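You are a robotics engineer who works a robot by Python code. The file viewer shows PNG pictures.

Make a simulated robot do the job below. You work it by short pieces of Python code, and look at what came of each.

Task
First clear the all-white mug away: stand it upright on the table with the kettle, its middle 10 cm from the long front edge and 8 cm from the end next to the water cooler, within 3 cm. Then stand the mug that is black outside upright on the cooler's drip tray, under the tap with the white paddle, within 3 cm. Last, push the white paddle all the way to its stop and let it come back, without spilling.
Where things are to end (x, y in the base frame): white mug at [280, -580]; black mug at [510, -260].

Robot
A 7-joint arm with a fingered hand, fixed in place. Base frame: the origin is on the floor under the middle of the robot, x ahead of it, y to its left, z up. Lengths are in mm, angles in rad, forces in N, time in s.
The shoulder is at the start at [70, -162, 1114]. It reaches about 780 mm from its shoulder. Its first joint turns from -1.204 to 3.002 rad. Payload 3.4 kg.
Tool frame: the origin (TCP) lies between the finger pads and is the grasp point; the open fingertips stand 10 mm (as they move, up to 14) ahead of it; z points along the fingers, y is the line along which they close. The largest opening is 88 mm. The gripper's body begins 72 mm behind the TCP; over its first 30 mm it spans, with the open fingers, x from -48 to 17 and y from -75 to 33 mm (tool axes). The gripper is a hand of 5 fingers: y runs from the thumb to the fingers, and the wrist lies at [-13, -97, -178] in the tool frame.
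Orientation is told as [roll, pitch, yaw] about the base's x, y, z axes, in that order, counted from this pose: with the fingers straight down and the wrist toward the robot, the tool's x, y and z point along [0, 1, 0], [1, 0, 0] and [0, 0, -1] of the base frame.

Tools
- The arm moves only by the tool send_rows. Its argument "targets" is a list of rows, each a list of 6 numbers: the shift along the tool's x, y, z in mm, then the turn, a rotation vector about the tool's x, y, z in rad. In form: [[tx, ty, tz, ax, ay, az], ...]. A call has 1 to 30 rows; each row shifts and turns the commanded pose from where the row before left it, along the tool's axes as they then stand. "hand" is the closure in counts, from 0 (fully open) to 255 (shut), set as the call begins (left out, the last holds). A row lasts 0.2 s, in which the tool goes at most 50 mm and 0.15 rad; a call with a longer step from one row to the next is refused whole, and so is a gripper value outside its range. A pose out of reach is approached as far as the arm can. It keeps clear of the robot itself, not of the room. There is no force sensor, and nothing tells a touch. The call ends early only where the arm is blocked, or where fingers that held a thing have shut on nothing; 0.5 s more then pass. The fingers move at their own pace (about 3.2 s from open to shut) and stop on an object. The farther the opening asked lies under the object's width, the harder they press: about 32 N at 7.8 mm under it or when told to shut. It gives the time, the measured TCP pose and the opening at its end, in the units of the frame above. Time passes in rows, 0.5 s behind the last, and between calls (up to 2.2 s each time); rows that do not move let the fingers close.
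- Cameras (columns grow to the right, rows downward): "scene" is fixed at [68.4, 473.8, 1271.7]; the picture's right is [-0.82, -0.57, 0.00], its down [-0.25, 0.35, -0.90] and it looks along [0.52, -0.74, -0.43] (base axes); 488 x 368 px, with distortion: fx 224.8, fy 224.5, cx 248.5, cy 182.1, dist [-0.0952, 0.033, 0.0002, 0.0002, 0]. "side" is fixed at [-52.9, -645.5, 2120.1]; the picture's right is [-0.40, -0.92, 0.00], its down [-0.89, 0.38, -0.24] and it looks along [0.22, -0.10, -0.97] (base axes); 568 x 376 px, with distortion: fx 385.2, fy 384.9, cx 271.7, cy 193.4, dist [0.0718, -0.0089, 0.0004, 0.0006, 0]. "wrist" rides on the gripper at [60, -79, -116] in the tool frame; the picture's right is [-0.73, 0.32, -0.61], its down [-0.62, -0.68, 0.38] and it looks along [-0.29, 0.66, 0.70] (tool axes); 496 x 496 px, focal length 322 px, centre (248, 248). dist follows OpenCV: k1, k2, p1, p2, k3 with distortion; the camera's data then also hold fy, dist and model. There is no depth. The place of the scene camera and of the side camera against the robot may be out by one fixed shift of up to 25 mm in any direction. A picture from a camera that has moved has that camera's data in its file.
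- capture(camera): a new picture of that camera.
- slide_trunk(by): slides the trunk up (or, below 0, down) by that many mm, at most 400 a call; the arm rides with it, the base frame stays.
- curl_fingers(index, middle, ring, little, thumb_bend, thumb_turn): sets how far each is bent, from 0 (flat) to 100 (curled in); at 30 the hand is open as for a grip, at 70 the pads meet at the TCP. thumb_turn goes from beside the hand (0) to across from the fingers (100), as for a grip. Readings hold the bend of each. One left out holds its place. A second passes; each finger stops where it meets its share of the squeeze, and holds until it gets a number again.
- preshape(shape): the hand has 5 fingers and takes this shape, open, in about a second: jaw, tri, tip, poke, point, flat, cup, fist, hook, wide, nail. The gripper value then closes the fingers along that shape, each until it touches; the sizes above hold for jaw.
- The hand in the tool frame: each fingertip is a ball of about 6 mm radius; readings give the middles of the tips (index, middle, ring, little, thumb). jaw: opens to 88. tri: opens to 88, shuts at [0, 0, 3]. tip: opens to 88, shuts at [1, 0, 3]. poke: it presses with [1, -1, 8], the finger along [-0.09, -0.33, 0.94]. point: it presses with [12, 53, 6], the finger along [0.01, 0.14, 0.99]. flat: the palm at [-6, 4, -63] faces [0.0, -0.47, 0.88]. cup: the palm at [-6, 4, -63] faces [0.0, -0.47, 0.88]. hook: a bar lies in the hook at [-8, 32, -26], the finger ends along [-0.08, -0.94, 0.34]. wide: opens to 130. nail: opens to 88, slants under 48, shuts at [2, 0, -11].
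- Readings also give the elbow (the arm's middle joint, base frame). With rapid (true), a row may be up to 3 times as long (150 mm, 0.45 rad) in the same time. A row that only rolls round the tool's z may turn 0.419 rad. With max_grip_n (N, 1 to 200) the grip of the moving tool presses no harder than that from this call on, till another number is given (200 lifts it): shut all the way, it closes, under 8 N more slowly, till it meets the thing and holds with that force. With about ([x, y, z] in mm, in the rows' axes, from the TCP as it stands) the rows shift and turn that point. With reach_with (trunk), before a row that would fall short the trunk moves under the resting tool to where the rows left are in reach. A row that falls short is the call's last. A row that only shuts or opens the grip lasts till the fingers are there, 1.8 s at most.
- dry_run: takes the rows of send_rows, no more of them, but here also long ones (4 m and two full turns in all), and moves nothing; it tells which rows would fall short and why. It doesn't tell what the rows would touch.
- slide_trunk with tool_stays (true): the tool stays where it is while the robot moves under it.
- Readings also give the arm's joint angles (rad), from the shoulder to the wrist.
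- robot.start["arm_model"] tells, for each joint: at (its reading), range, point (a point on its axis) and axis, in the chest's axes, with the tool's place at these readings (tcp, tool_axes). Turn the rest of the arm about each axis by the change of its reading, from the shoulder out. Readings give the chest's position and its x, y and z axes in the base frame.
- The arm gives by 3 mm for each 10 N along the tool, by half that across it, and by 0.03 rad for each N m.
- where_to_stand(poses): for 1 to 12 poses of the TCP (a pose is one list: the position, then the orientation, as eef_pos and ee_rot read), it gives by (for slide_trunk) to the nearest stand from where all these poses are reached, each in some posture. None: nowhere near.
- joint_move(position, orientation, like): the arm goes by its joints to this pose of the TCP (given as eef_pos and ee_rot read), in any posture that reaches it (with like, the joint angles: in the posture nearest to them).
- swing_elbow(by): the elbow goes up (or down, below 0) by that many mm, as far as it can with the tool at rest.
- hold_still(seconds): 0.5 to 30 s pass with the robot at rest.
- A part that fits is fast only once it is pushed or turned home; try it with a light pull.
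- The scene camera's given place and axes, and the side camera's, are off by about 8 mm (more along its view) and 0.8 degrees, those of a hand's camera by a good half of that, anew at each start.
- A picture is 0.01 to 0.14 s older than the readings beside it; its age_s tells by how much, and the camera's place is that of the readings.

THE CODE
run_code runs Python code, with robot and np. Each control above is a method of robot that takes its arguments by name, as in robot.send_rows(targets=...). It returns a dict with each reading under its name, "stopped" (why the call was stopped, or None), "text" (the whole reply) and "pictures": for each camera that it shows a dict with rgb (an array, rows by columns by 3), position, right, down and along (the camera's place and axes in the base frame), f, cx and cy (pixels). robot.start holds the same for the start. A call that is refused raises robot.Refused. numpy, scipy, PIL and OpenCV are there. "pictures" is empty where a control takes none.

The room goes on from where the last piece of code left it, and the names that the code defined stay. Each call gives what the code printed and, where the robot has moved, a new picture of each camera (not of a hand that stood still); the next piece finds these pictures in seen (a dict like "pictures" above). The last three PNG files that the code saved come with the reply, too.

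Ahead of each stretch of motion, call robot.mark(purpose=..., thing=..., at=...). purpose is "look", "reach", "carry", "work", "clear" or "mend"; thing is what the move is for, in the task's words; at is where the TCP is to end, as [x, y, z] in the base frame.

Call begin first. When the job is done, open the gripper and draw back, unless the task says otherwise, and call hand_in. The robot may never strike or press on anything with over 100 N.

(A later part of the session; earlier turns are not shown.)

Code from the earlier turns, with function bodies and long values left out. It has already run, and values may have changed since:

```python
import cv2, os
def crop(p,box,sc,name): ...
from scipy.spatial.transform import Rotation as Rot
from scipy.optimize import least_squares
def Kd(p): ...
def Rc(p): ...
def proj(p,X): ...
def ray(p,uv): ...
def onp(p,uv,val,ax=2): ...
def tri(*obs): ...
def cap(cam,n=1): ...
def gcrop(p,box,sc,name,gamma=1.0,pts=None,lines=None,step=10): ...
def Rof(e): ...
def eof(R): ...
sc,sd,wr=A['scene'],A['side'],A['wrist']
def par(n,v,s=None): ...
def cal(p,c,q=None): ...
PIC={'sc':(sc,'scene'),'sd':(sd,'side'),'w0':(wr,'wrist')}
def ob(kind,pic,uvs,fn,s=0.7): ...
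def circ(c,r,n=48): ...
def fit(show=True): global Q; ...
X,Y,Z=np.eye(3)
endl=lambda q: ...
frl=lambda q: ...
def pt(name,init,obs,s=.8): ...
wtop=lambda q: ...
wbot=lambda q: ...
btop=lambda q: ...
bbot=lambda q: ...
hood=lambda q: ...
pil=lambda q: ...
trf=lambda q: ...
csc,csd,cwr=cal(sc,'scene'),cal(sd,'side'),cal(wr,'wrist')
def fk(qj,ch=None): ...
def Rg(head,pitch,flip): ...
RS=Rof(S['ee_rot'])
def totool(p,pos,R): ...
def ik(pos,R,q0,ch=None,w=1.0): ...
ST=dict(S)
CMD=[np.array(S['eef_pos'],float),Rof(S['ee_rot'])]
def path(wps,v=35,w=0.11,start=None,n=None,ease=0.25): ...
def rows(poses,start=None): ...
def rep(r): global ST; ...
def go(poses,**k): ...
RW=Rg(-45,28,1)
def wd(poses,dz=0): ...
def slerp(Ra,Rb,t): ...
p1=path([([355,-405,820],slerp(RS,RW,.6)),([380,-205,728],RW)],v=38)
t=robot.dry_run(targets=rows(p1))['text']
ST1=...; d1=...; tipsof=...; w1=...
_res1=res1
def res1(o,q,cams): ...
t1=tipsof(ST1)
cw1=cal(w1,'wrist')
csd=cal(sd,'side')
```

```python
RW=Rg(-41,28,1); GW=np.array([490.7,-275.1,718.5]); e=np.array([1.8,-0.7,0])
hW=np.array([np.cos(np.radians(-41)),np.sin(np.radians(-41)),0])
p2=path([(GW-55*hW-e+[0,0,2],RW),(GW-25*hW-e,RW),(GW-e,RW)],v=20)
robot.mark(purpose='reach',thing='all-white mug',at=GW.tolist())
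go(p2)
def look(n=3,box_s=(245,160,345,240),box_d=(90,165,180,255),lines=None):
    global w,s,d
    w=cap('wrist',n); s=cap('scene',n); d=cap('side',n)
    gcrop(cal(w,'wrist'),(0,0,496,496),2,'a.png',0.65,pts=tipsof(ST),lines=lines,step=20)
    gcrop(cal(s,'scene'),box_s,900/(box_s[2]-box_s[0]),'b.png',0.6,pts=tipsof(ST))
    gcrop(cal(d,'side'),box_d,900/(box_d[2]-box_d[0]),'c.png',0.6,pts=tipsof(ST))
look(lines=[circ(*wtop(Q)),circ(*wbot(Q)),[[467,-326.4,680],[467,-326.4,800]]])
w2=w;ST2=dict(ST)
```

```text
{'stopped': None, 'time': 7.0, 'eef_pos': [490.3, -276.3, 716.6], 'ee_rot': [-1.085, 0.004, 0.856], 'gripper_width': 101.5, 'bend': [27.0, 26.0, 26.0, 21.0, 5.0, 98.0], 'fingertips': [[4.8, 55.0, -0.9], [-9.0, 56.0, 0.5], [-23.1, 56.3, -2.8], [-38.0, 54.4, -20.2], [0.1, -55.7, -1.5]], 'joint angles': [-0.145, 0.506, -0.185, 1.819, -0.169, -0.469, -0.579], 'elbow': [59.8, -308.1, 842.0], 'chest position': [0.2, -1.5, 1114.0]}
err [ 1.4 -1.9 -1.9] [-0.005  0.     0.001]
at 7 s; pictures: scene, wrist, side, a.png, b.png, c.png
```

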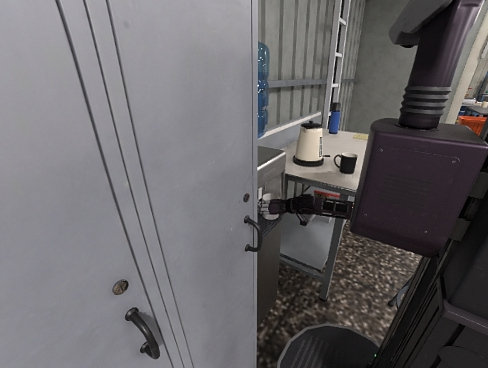

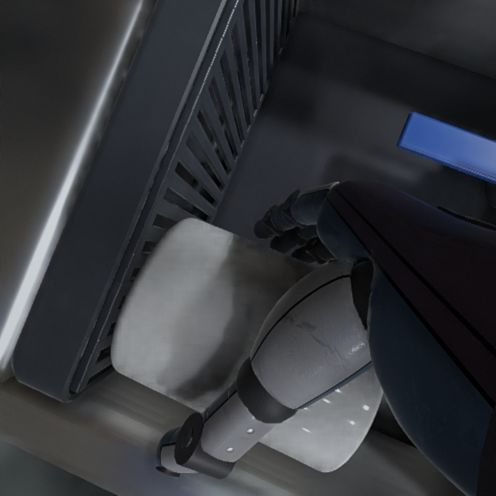

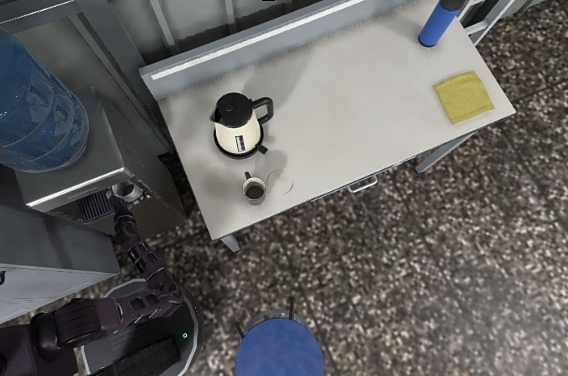

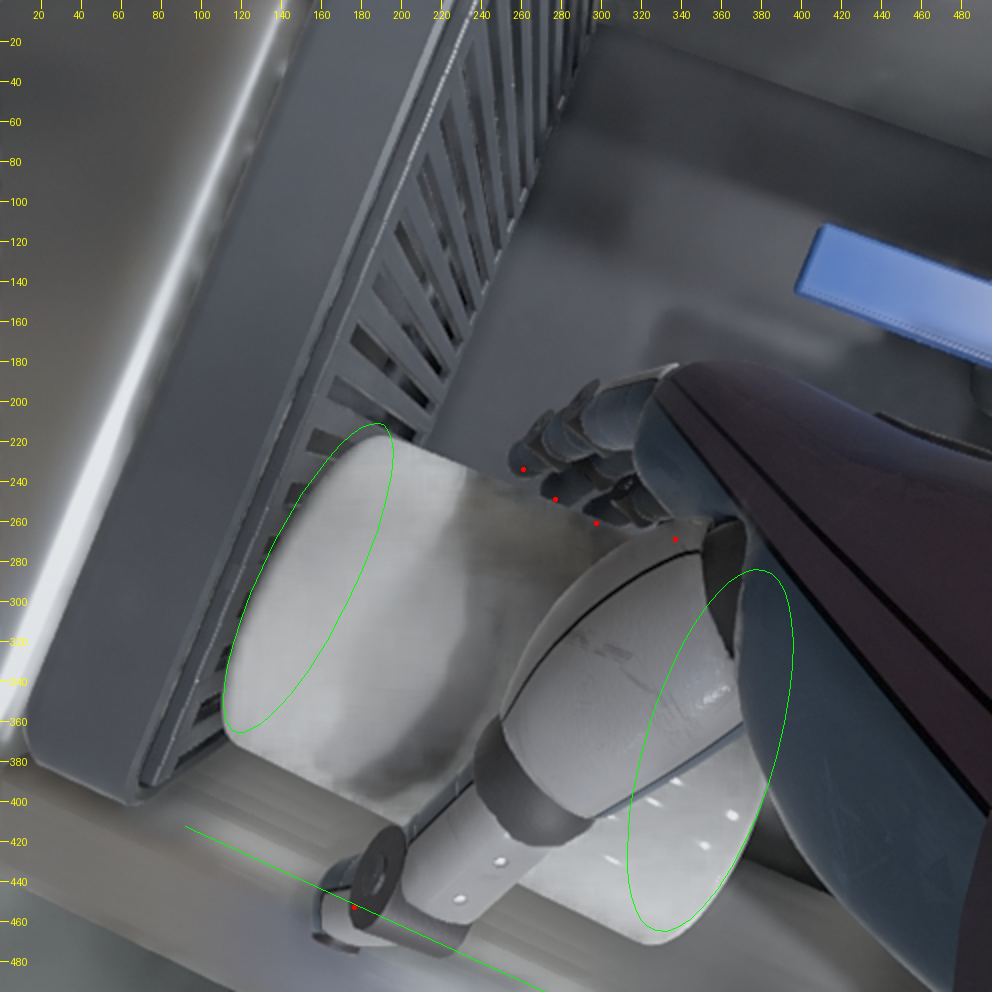

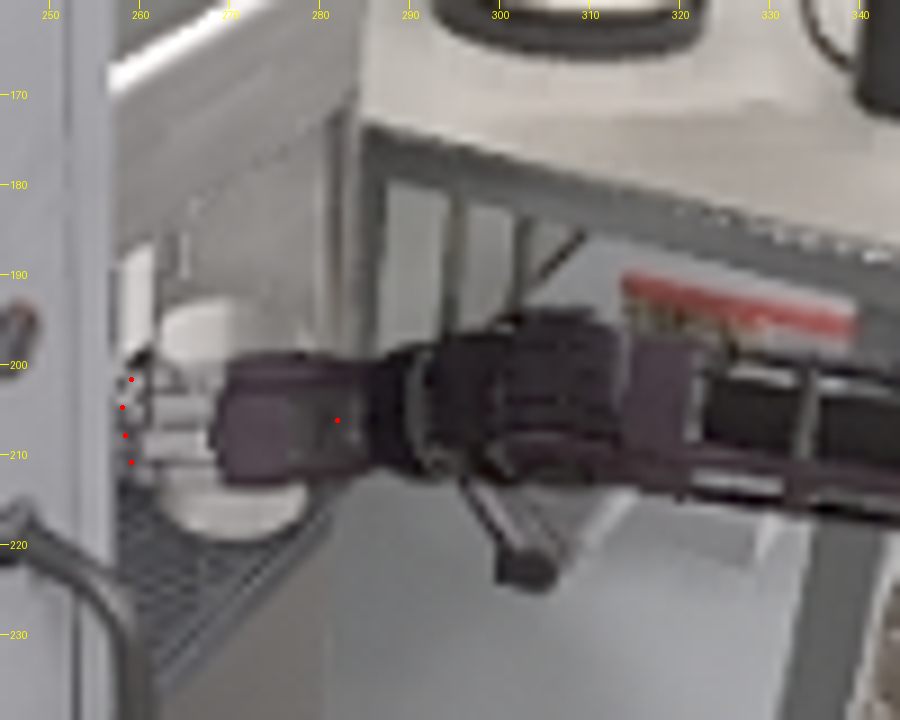

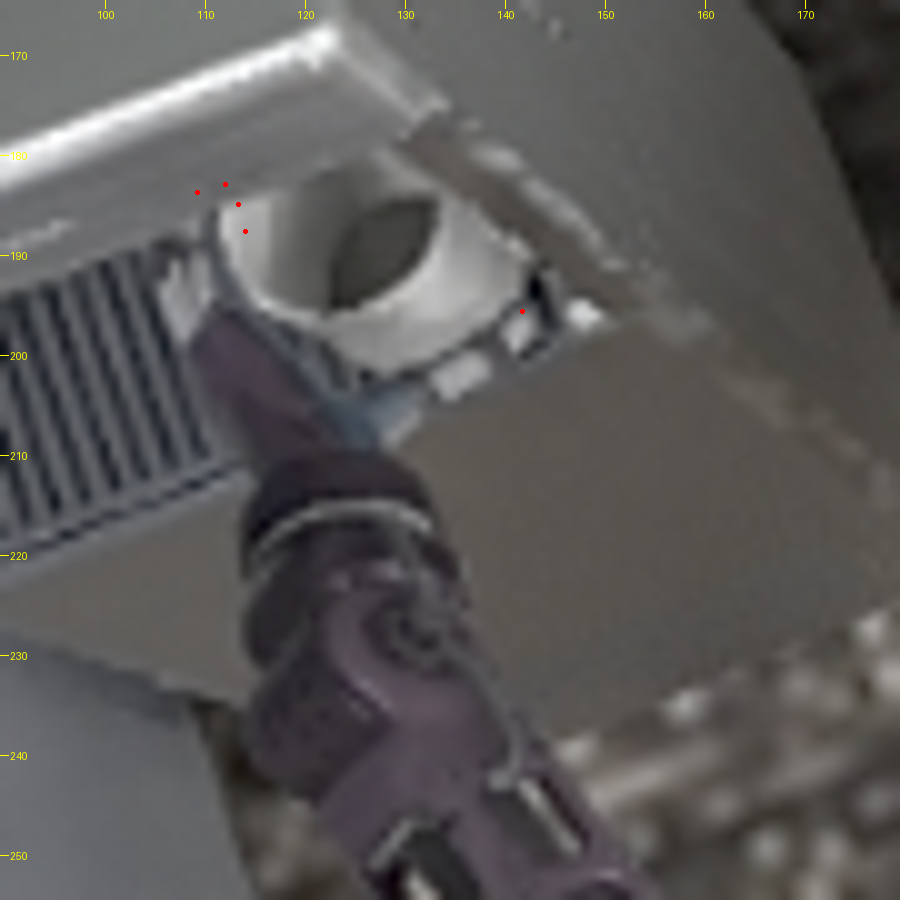

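```python
def stay(n=1): return [(CMD[0].copy(),CMD[1].copy())]*n
go(stay(1),hand=255,max_grip_n=28)
look(lines=[circ(*wtop(Q)),circ(*wbot(Q))])
w3=w;ST3=dict(ST)
```

```text
{'stopped': None, 'time': 9.7, 'eef_pos': [490.1, -276.3, 716.5], 'ee_rot': [-1.082, 0.007, 0.852], 'gripper_width': 68.1, 'bend': [44.0, 42.0, 43.0, 34.0, 35.0, 98.0], 'fingertips': [[3.3, 34.6, 2.5], [-9.9, 37.0, 2.7], [-23.6, 35.7, 0.2], [-35.9, 44.9, -14.2], [1.5, -46.8, 1.8]], 'joint angles': [-0.145, 0.506, -0.187, 1.82, -0.168, -0.473, -0.581], 'elbow': [55.0, -306.0, 840.7], 'chest position': [0.2, -1.5, 1114.0]}
err [ 1.2 -1.9 -2. ] [-0.005  0.005 -0.003]
at 10 s; pictures: scene, wrist, side, a.png, b.png, c.png
```

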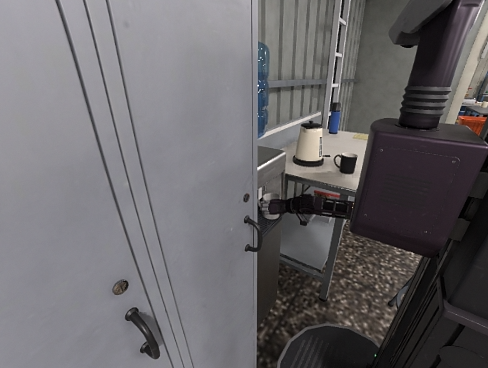

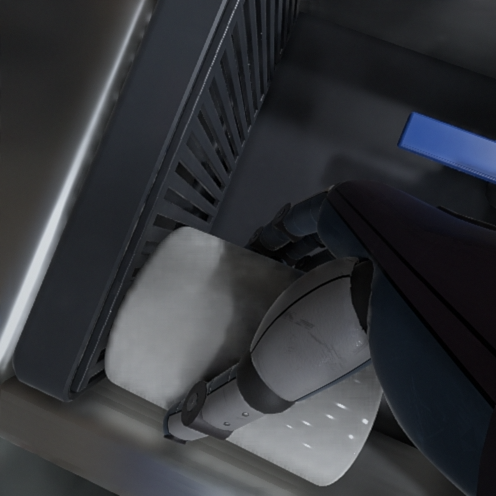

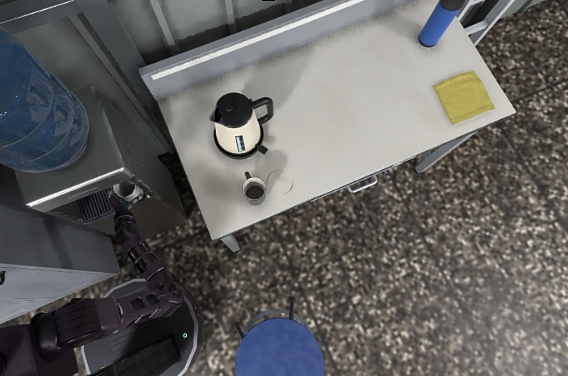

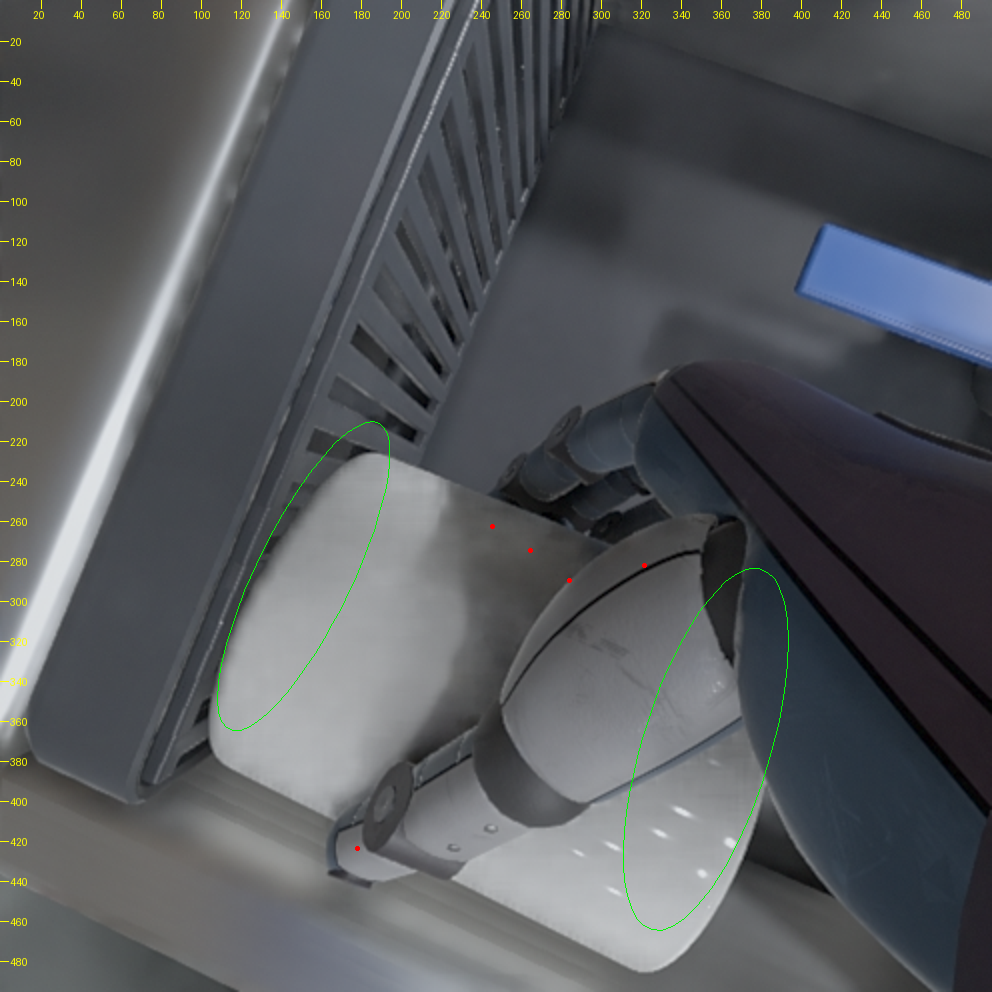

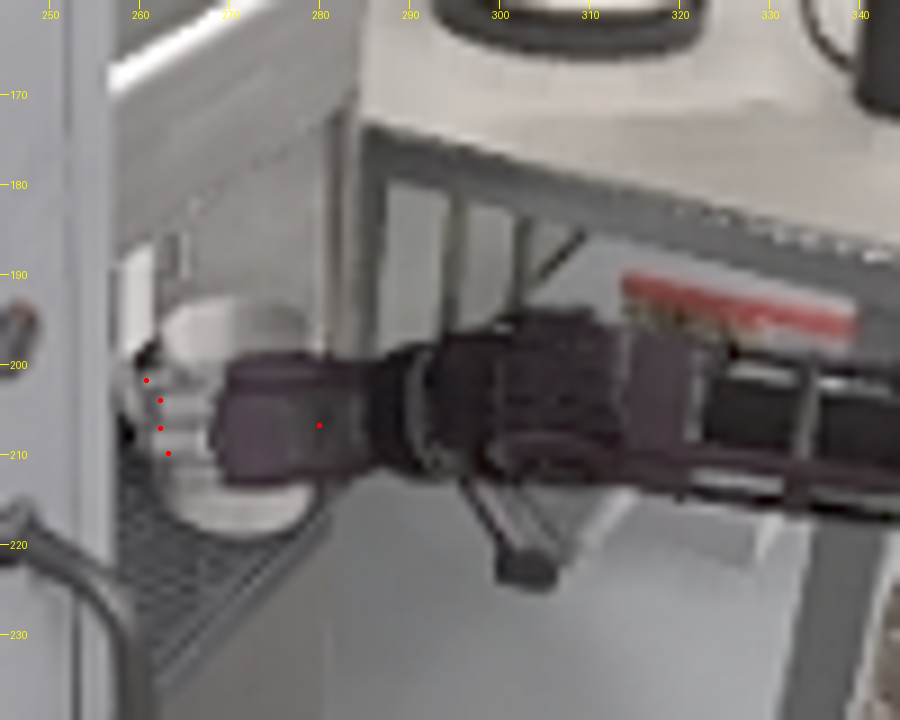

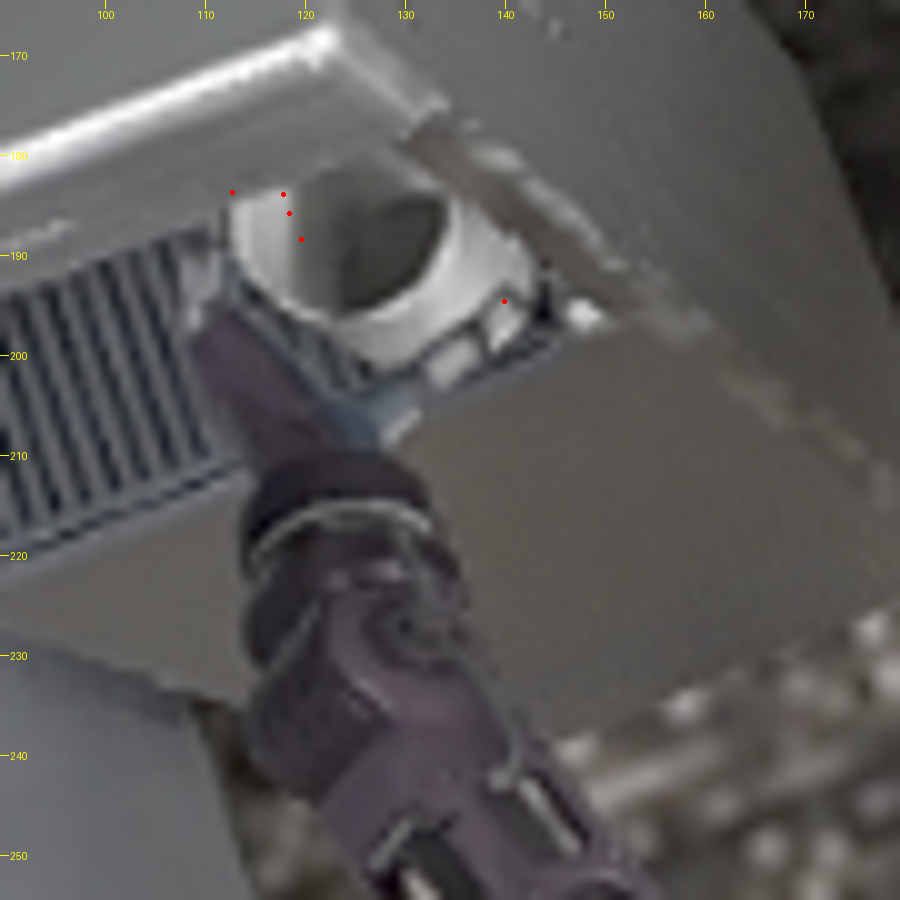

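```python
def fitmug(p,sil,bot,top,x0,r=38.8,r0=37.3,r1=39.3,cam='wrist'):
    c=cal(p,cam); K,dd=Kd(c); un=lambda u:cv2.undistortPoints(np.array(u,float).reshape(-1,1,2),K,dd).reshape(-1,2)
    def f(x):
        cc=totool(c,x[:3],Rot.from_rotvec([x[3],x[4],0]).as_matrix()); cams={'a':cc}; o=[]
        if sil: o.append(res1(('s','a',un(sil),lambda q:([0,0],r),1,0),0,cams))
        if bot: o.append(res1(('c','a',un(bot),lambda q:([0,0,2],r0),1,0),0,cams))
        if top: o.append(res1(('c','a',un(top),lambda q:([0,0,x[5]],r1),1,0),0,cams))
        return np.concatenate(o+[[x[3]/.03,x[4]/.03,(x[5]-95)/2]])
    so=least_squares(f,list(x0)+[0,0,95],x_scale=[1,1,1,.01,.01,1]); print(so.x.round(3),so.fun.round(1)); return so.x
fitmug(w2,[(215,224),(260,243),(305,262),(150,389),(190,409),(265,444),(310,466)],[(111,355),(116,322),(140,268),(170,229)],[(381,400),(360,446),(345,464)],[490,-277,678])
mw=fitmug(w3,[(215,235),(245,246.5),(300,271),(140,397),(165,409),(225,439),(305,481)],[(104,365),(111,330),(140,270),(168,234)],[(381,400),(365,440),(345,472)],[490,-280,678])
offW=Rof(ST3['ee_rot']).T@(mw[:3]-ST3['eef_pos']); print(offW)
RT=Rg(-52,28,1); e=np.array([1.2,-1.9,-2]); PT=np.array([281,-579,798.5])-RT@offW; print(PT)
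c0=CMD[0].copy()
p3=path([(c0+[-5,1.5,5.5],RW),(c0+[-45,4,8],RW),(c0+[-115,-8,28],RW),([362,-410,858],Rg(-45,28,1)),([310,-520,880],Rg(-50,28,1)),(PT-e+[0,0,16],RT)],v=24,n=30,ease=.27)
print(wd(p3)); print(np.array([p for p,_ in p3]).round()); print(robot.dry_run(targets=rows(p3))['text'])
```

```text
[ 4.91305e+02 -2.77097e+02  6.78418e+02  1.40000e-02 -1.80000e-02
  9.46090e+01] [ 0.1  0.  -0.1 -0.   0.6 -0.1  0.2 -0.8  0.4  0.7 -0.5  0.2  0.4 -0.7
  0.5 -0.6 -0.2]
[ 4.90673e+02 -2.81127e+02  6.79073e+02  2.60000e-02 -1.80000e-02
  9.47680e+01] [-1.   0.5  0.1  0.1 -0.2 -0.2  1.  -0.3 -0.4  0.   0.8  0.7 -0.1 -0.7
  0.9 -0.6 -0.1]
[31.36854052 -2.99394786 20.77164713]
[ 281.13448535 -574.30915597  835.94847498]
[393, 389, 384, 378, 370, 361, 348, 333, 319, 311, 303, 294, 286, 281, 279, 281, 286, 293, 301, 309, 319, 330, 341, 352, 363, 372, 380, 385, 388, 390]
[[ 488. -274.  720.]
 [ 485. -273.  723.]
 [ 480. -272.  725.]
 [ 471. -272.  725.]
 [ 458. -271.  726.]
 [ 443. -270.  727.]
 [ 423. -271.  729.]
 [ 399. -275.  735.]
 [ 379. -279.  742.]
 [ 373. -285.  750.]
 [ 370. -295.  763.]
 [ 369. -309.  778.]
 [ 368. -326.  796.]
 [ 367. -345.  814.]
 [ 366. -365.  831.]
 [ 365. -385.  845.]
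 [ 363. -404.  856.]
 [ 359. -423.  862.]
 [ 352. -442.  868.]
 [ 342. -462.  873.]
 [ 331. -482.  877.]
 [ 320. -502.  879.]
 [ 310. -519.  880.]
 [ 302. -534.  878.]
 [ 296. -546.  872.]
 [ 290. -556.  866.]
 [ 286. -563.  861.]
 [ 282. -568.  857.]
 [ 281. -571.  855.]
 [ 280. -572.  854.]]
every row is in reach
fingertips at the last pose, as now bent (base frame): [[309.0, -551.0, 849.0], [314.0, -555.0, 861.0], [316.0, -558.0, 875.0], [319.0, -547.0, 892.0], [244.0, -602.0, 852.0]]
at 10 s; pictures: scene, wrist, side
```

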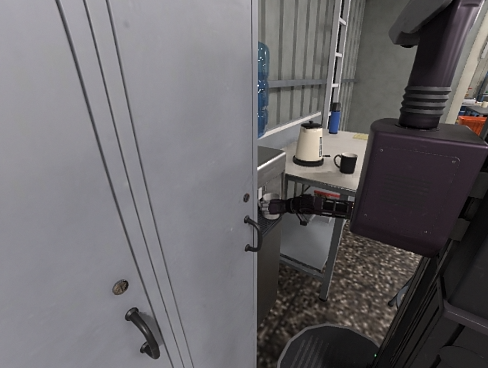

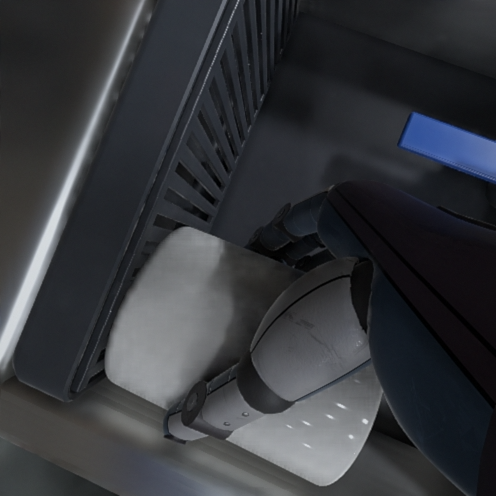

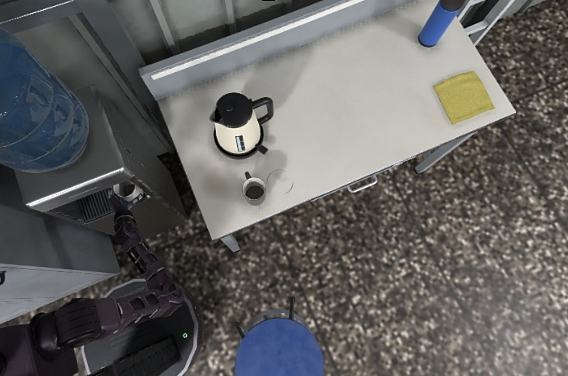

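```python
robot.mark(purpose='carry',thing='all-white mug',at=PT.round().tolist())
go(p3[:3])
def mugL(off,Rm,r=None):
    r=r or ST; R=Rof(r['ee_rot']); b=np.array(r['eef_pos'])+R@off; M=R@Rm.T
    return [circ([0,0,2],37.3)@M.T+b,circ([0,0,95],39.3)@M.T+b]
RmW=Rof(ST3['ee_rot'])
look(lines=mugL(offW,RmW))
```

```text
{'stopped': None, 'time': 10.9, 'eef_pos': [482.0, -274.3, 723.4], 'ee_rot': [-1.083, 0.004, 0.852], 'gripper_width': 68.2, 'bend': [44.0, 43.0, 44.0, 38.0, 35.0, 97.0], 'fingertips': [[3.3, 34.6, 2.5], [-9.8, 35.6, 2.2], [-22.7, 34.8, 0.1], [-37.3, 42.3, -12.6], [3.3, -47.1, 2.1]], 'joint angles': [-0.176, 0.511, -0.176, 1.869, -0.171, -0.494, -0.578], 'elbow': [50.7, -305.6, 839.0], 'chest position': [0.3, -2.9, 1114.1]}
err [ 1.8 -1.9 -1.2] [-0.004  0.002 -0.003]
at 11 s; pictures: scene, wrist, side, a.png, b.png, c.png
```

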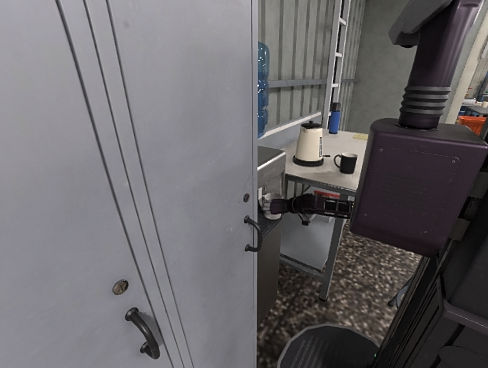

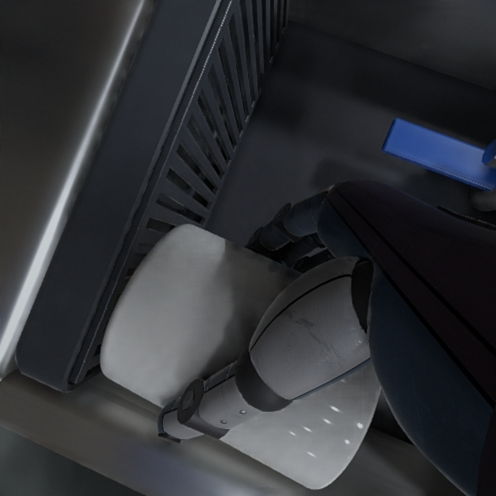

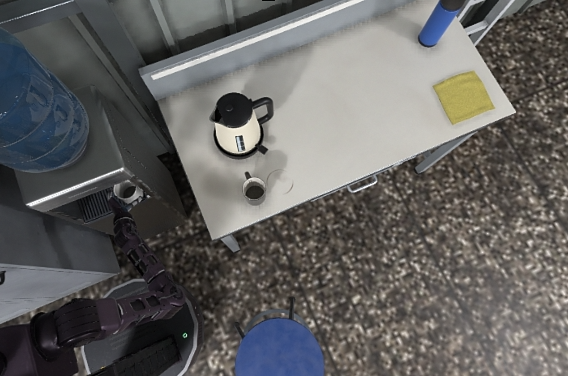

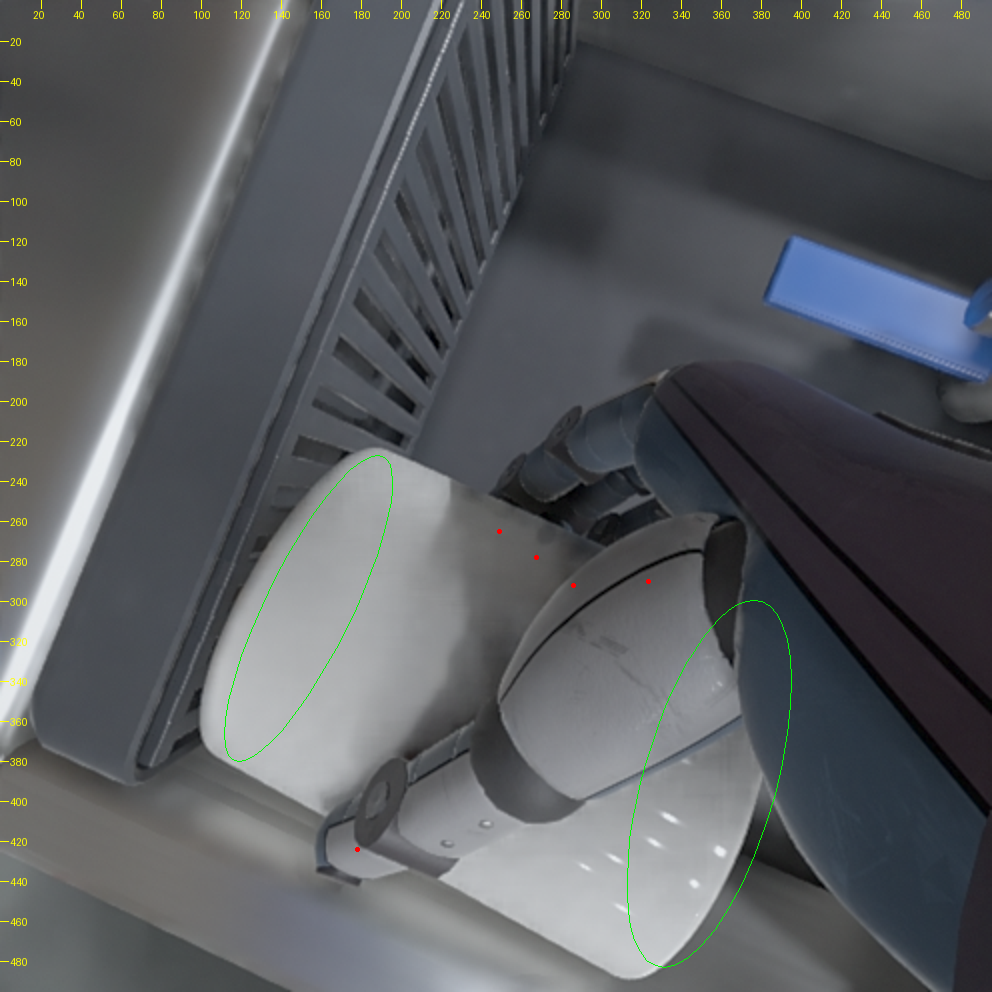

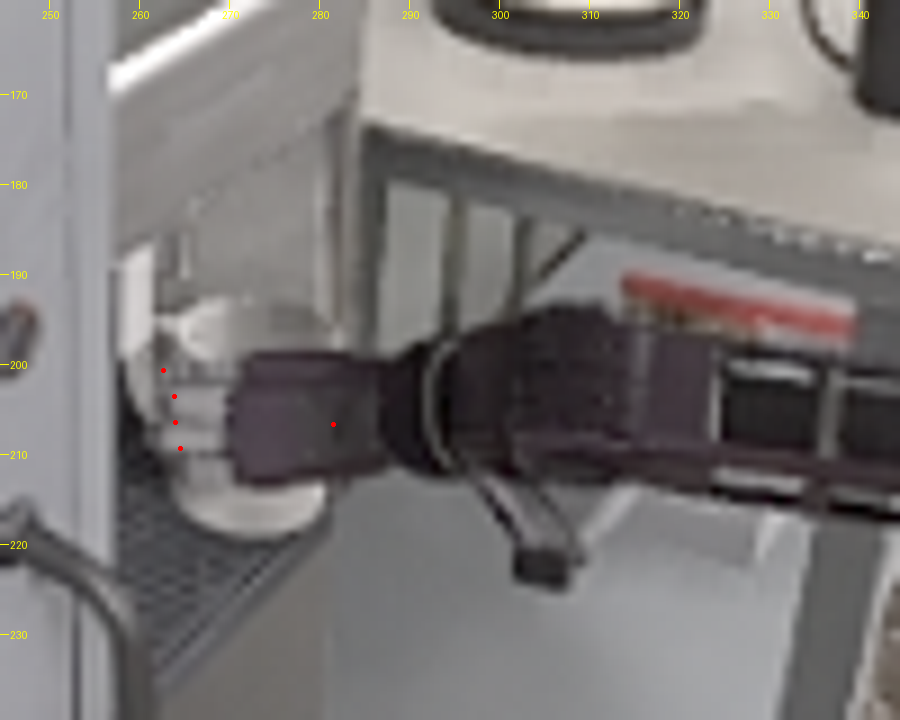

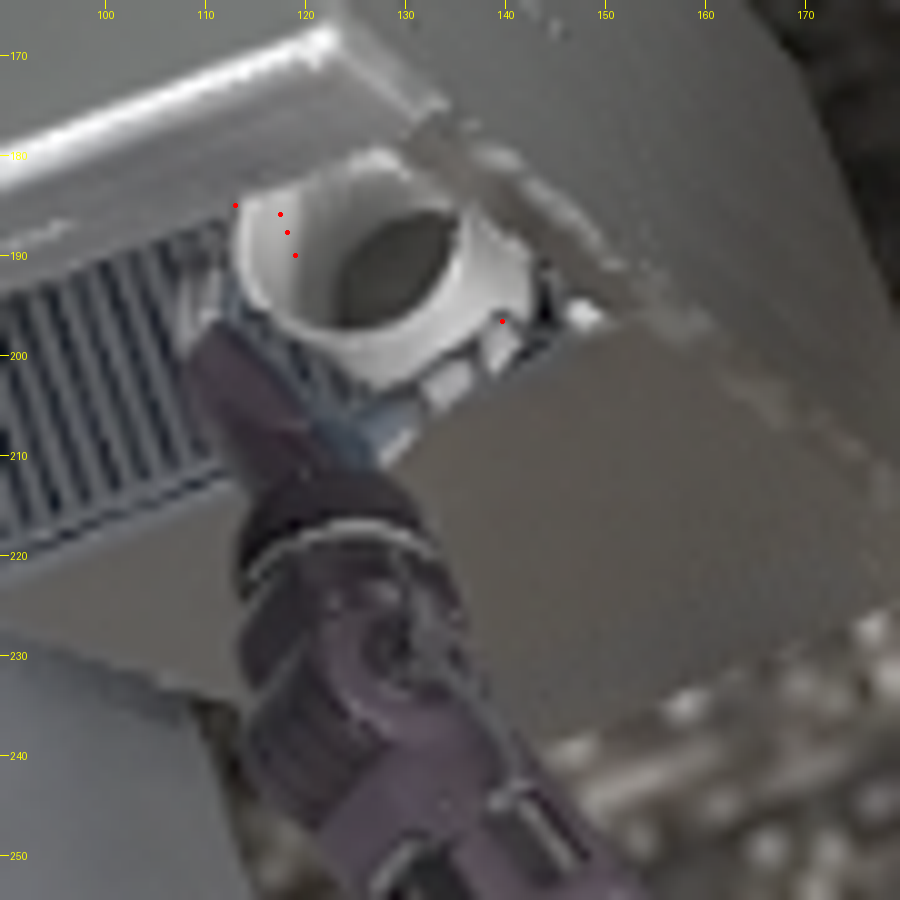

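```python
w4=w;ST4=dict(ST)
mw=fitmug(w4,[(215,232.5),(245,246),(298,271.5),(130,391),(158,405),(225,441),(300,483)],[(100,360),(107,327),(138,268),(168,231)],[(378,398),(359,442),(338,475)],[482,-280,683])
print(np.round([circ([0,0,95],39.3)@Rot.from_rotvec([mw[3],mw[4],0]).as_matrix().T+mw[:3]][0][:,1].min(),1))
cw2,cw4=cal(w2,'wrist'),cal(w4,'wrist')
for x in (530,535,540): print([onp(cw2,uv,x,0).round(1) for uv in [(411,111),(396,145),(495,142),(495,184)]])
```

```text
[ 4.81257e+02 -2.77396e+02  6.82716e+02  5.60000e-02 -1.70000e-02
  9.45650e+01] [-0.3  0.3 -0.2  0.3 -0.3 -0.3  0.9 -0.3  0.  -0.4  0.7  0.8 -0.5 -0.3
  1.9 -0.6 -0.2]
-321.9
[array([ 530. , -135. ,  765.2]), array([ 530. , -156.3,  764.6]), array([ 530. , -135.4,  814.6]), array([ 530. , -157.6,  823.1])]
[array([ 535. , -132.1,  766.4]), array([ 535. , -154. ,  765.7]), array([ 535. , -132.5,  817.1]), array([ 535. , -155.3,  825.8])]
[array([ 540. , -129.2,  767.6]), array([ 540. , -151.6,  766.9]), array([ 540. , -129.6,  819.6]), array([ 540. , -153. ,  828.5])]
at 11 s; pictures: none, as the robot has not moved
```

```python
R4=Rof(ST4['ee_rot']); offW=R4.T@(mw[:3]-ST4['eef_pos']); RmW=Rot.from_rotvec([-0.045,0.005,0]).as_matrix()@R4
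Rz=lambda a:Rot.from_euler('z',a,degrees=True).as_matrix()
RT=Rz(-11)@RmW; PT=np.array([281,-579,798.5])-RT@offW; print(PT)
c0=CMD[0].copy()
p3=path([(c0+[-20,2,1],slerp(RW,RmW,.4)),(c0+[-50,3,5],RmW),(c0+[-106,-10,24],RmW),([362,-410,858],Rz(-4)@RmW),([310,-520,880],Rz(-9)@RmW),(PT-e+[0,0,16],RT)],v=24,n=27,ease=.24)
t=robot.dry_run(targets=rows(p3))['text']; print(t[:100])
if t.startswith('every'):
    go(p3)
    look(box_s=(290,120,380,200),box_d=(170,150,290,270),lines=mugL(offW,RmW)+[circ(*btop(Q)),circ(*bbot(Q)),[[182.4,-504.6,798],[700,-504.6,798]]],n=6)
    w5,s5,d5,ST5=w,s,d,dict(ST)
```

```text
[ 282.86738154 -574.348395    838.99959602]
every row is in reach
fingertips at the last pose, as now bent (base frame): [[310.0, -552.0, 850.0]
{'stopped': None, 'time': 17.5, 'eef_pos': [280.0, -573.5, 858.1], 'ee_rot': [-1.112, 0.043, 0.657], 'gripper_width': 75.3, 'bend': [44.0, 42.0, 42.0, 35.0, 34.0, 98.0], 'fingertips': [[5.0, 35.4, 4.9], [-9.7, 37.1, 3.9], [-22.9, 37.6, 0.1], [-35.5, 45.4, -14.8], [-0.2, -46.8, 2.3]], 'joint angles': [-0.995, 0.675, 0.979, 1.888, 1.597, -0.4, -1.871], 'elbow': [-110.5, -372.4, 976.6], 'chest position': [-1.9, -3.5, 1113.7]}
err [-1.7 -1.1  1.1] [-0.004 -0.    -0.002]
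at 18 s; pictures: scene, wrist, side, a.png, b.png, c.png
```

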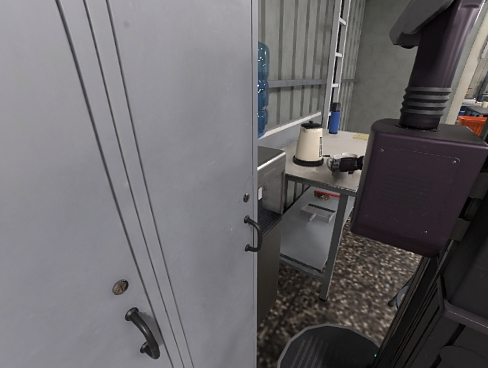

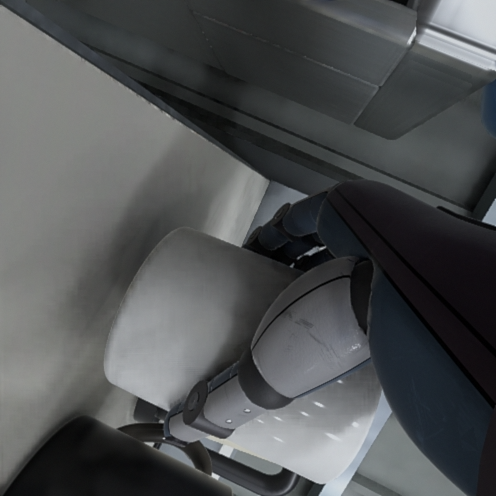

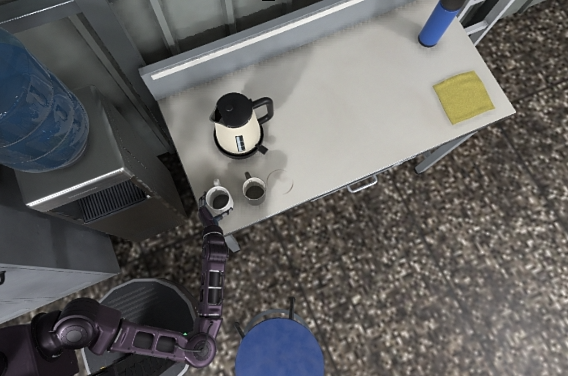

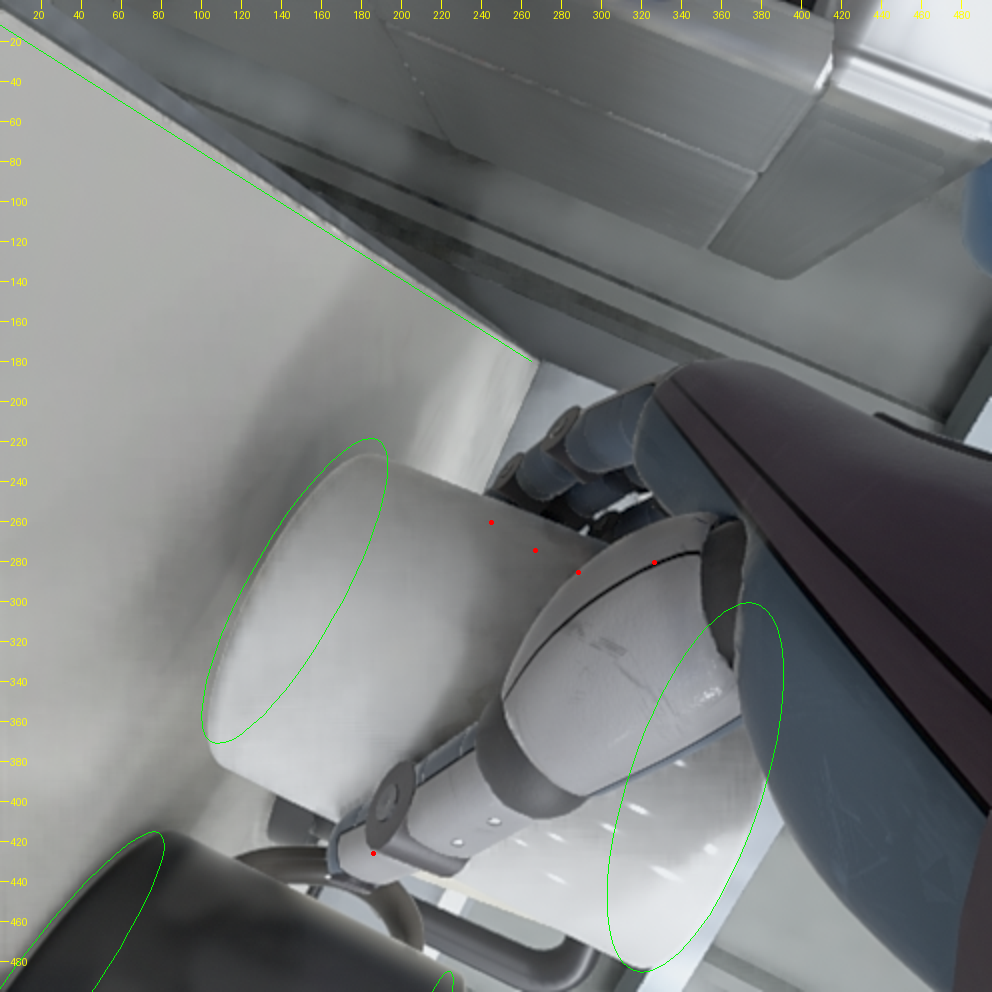

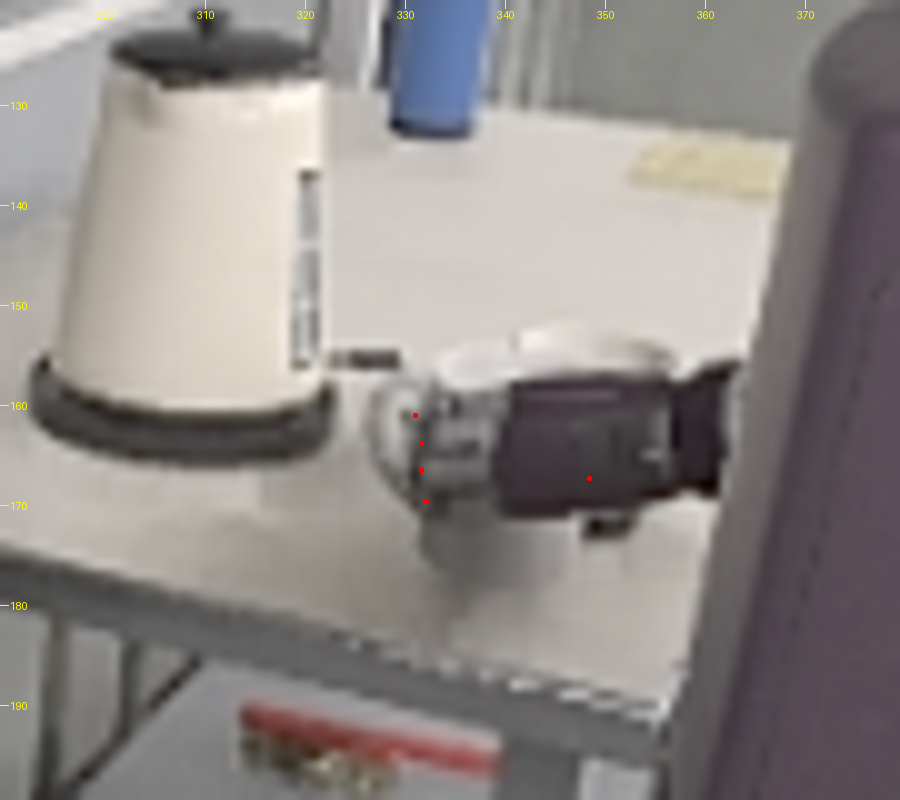

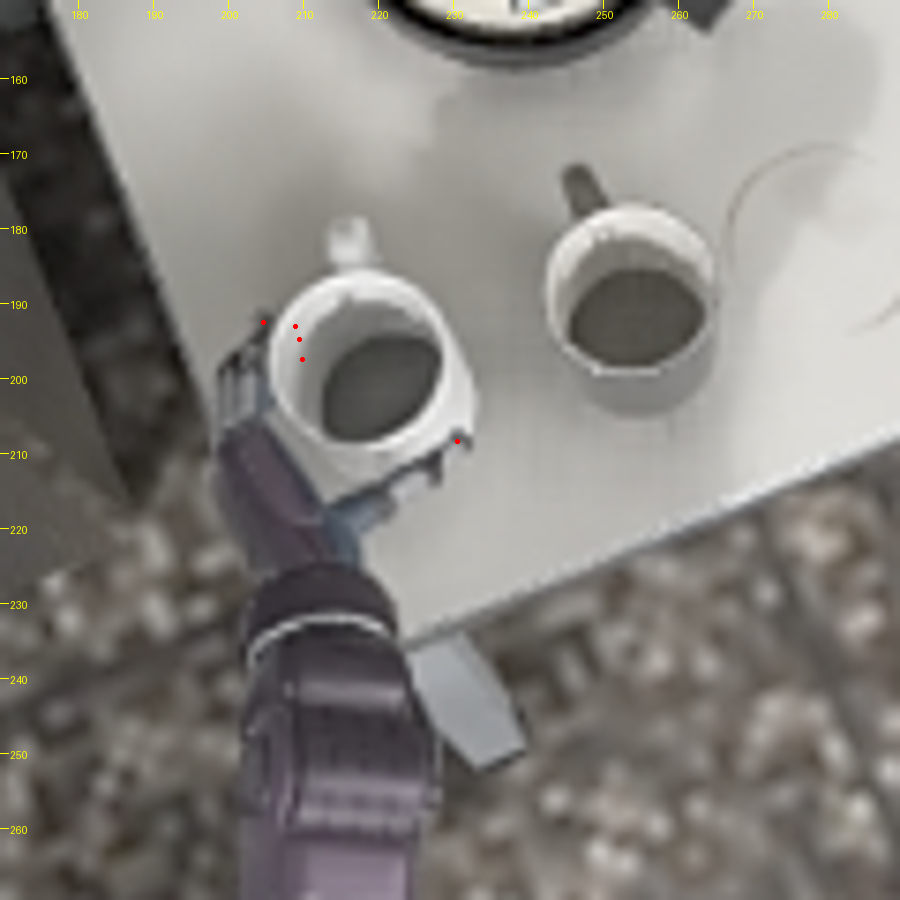

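```python
PIC['w5']=(w5,'wrist')
ob('l','w5',[(0,7),(100,72.5),(200,136),(268,179)],endl,1)
ob('s','w5',[(115,429),(170,458),(215,481.5)],lambda q:([q['bx'],q['by']],38.8),1.5)
ob('c','w5',[(3,480),(25,453),(50,428),(70,415.5)],bbot,1.5)
t5=tipsof(ST5); ob('p','sd',[(231,208)],lambda q:t5[4])
fit()
mw=fitmug(w5,[(215,236),(240,246.5),(300,270),(140,396),(163,406),(240,448),(300,476)],[(103,365),(111,328),(139,270),(166,235)],[(381,400),(365,440),(345,471)],[280,-580,818])
gcrop(cal(s5,'scene'),(245,160,295,240),12,'a.png',0.7)
gcrop(cal(d5,'side'),(60,160,160,230),9,'b.png',0.7)
```

```text
comx=6.287±5.9; comy=15.52±6.1; comz=-3.009±6.3; scenet0=-0.621±4.4; scener0=0.004152±0.0055; scenet1=0.1783±4.5; scener1=-0.000641±0.0049; scenet2=-1.134±7; scener2=-0.01462±0.0043; sidet0=-1.175±4.5; sider0=0.003959±0.0047; sidet1=0.0498±4.6; sider1=0.001191±0.0044; sidet2=1.204±6.7; sider2=-0.002878±0.0029; wristt0=8.016±0.7; wristr0=-0.001095±0.0033; wristt1=-1.747±0.73; wristr1=0.003907±0.0024; wristt2=4.596±1; wristr2=0.001073±0.0023; tx=181.9±2; ty=-504.1±0.59; tz=796.7±0.82; tyaw=0.0009685±0.0028; swx=391.3±2.3; swy=-792.2±3.6; swz=835±3.1; stripx=744.2±6.3; stripy=-530.3±2.8; stripz=945.5±3.8; bkx=749.2±8.2; bky=-503.6±3.1; bkz=799.8±7.1; wx=490.3±1.2; wy=-274.9±0.62; wz1=772±1.2; wz0=679.7±0.64; wr1=39.36±0.26; wr0=37.89±0.69; bx=267.5±1.4; by=-698.1±1.4; bz1=891.8±2.5; br1=39.18±0.73; br0=35.76±0.96; cx=467.3±1.6; cz1=882.4±1.5; cyr=-326.3±0.85; cyl=-70±3e+02; trx=450.2±1.8; trz=675.9±0.73; cyaw=0.002341±0.0082; spx=511.4±1.8; spy=-255.9±0.97; spz=816.3±2.2; wrm=38.71±0.36; nbx=574.7±2.9
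6 p sd [(142.3, 229)] [ 2.3 -6.4]
[ 2.81817e+02 -5.82539e+02  8.18288e+02 -2.60000e-02 -6.00000e-03
  9.58670e+01] [-1.2 -0.8  1.4 -0.2 -1.1  1.4  0.3  0.1 -0.6 -0.   0.7  0.9  0.1 -1.
 -0.9 -0.2  0.4]
at 18 s; pictures: a.png, b.png
```

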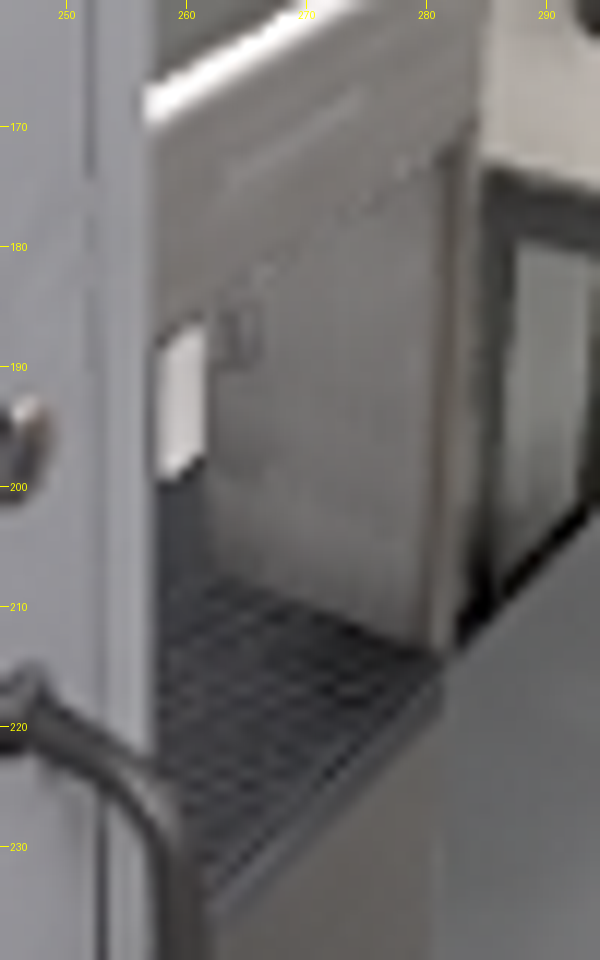

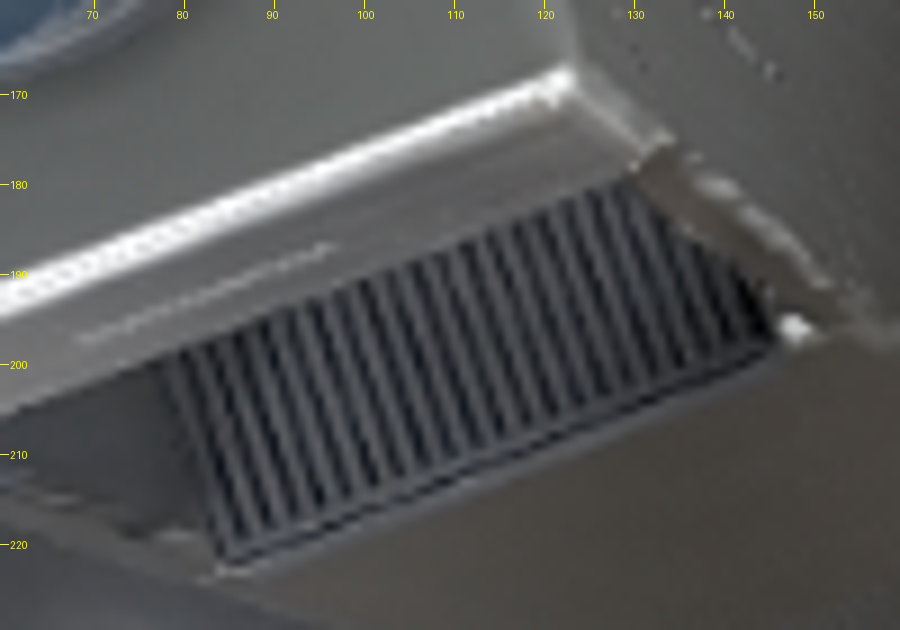

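```python
RT=Rz(-11)@RW; e=np.array(ST['eef_pos'])-CMD[0]
go(path([(np.array([281,-575.3,836.0])-e,RT)],n=5))
offW=Rof(ST3['ee_rot']).T@np.array([0.9,-5.3,-38]); RmW=Rof(ST3['ee_rot'])
look(box_s=(290,120,380,200),box_d=(170,150,290,270),lines=mugL(offW,RmW)+[circ(*btop(Q)),circ(*bbot(Q))])
```

```text
{'stopped': None, 'time': 19.0, 'eef_pos': [282.0, -572.7, 838.8], 'ee_rot': [-1.092, -0.001, 0.661], 'gripper_width': 74.8, 'bend': [44.0, 42.0, 43.0, 36.0, 34.0, 99.0], 'fingertips': [[4.4, 34.3, 3.3], [-8.8, 35.3, 3.9], [-22.5, 36.0, -0.1], [-35.2, 43.3, -14.0], [-0.7, -48.5, 2.4]], 'joint angles': [-0.862, 0.621, 0.949, 1.817, 1.662, -0.487, -1.998], 'elbow': [-101.2, -359.6, 949.7], 'chest position': [-1.4, -1.5, 1114.3]}
err [-0.7  1.5  3.9] [-0.007 -0.007 -0.002]
at 19 s; pictures: scene, wrist, side, a.png, b.png, c.png
```

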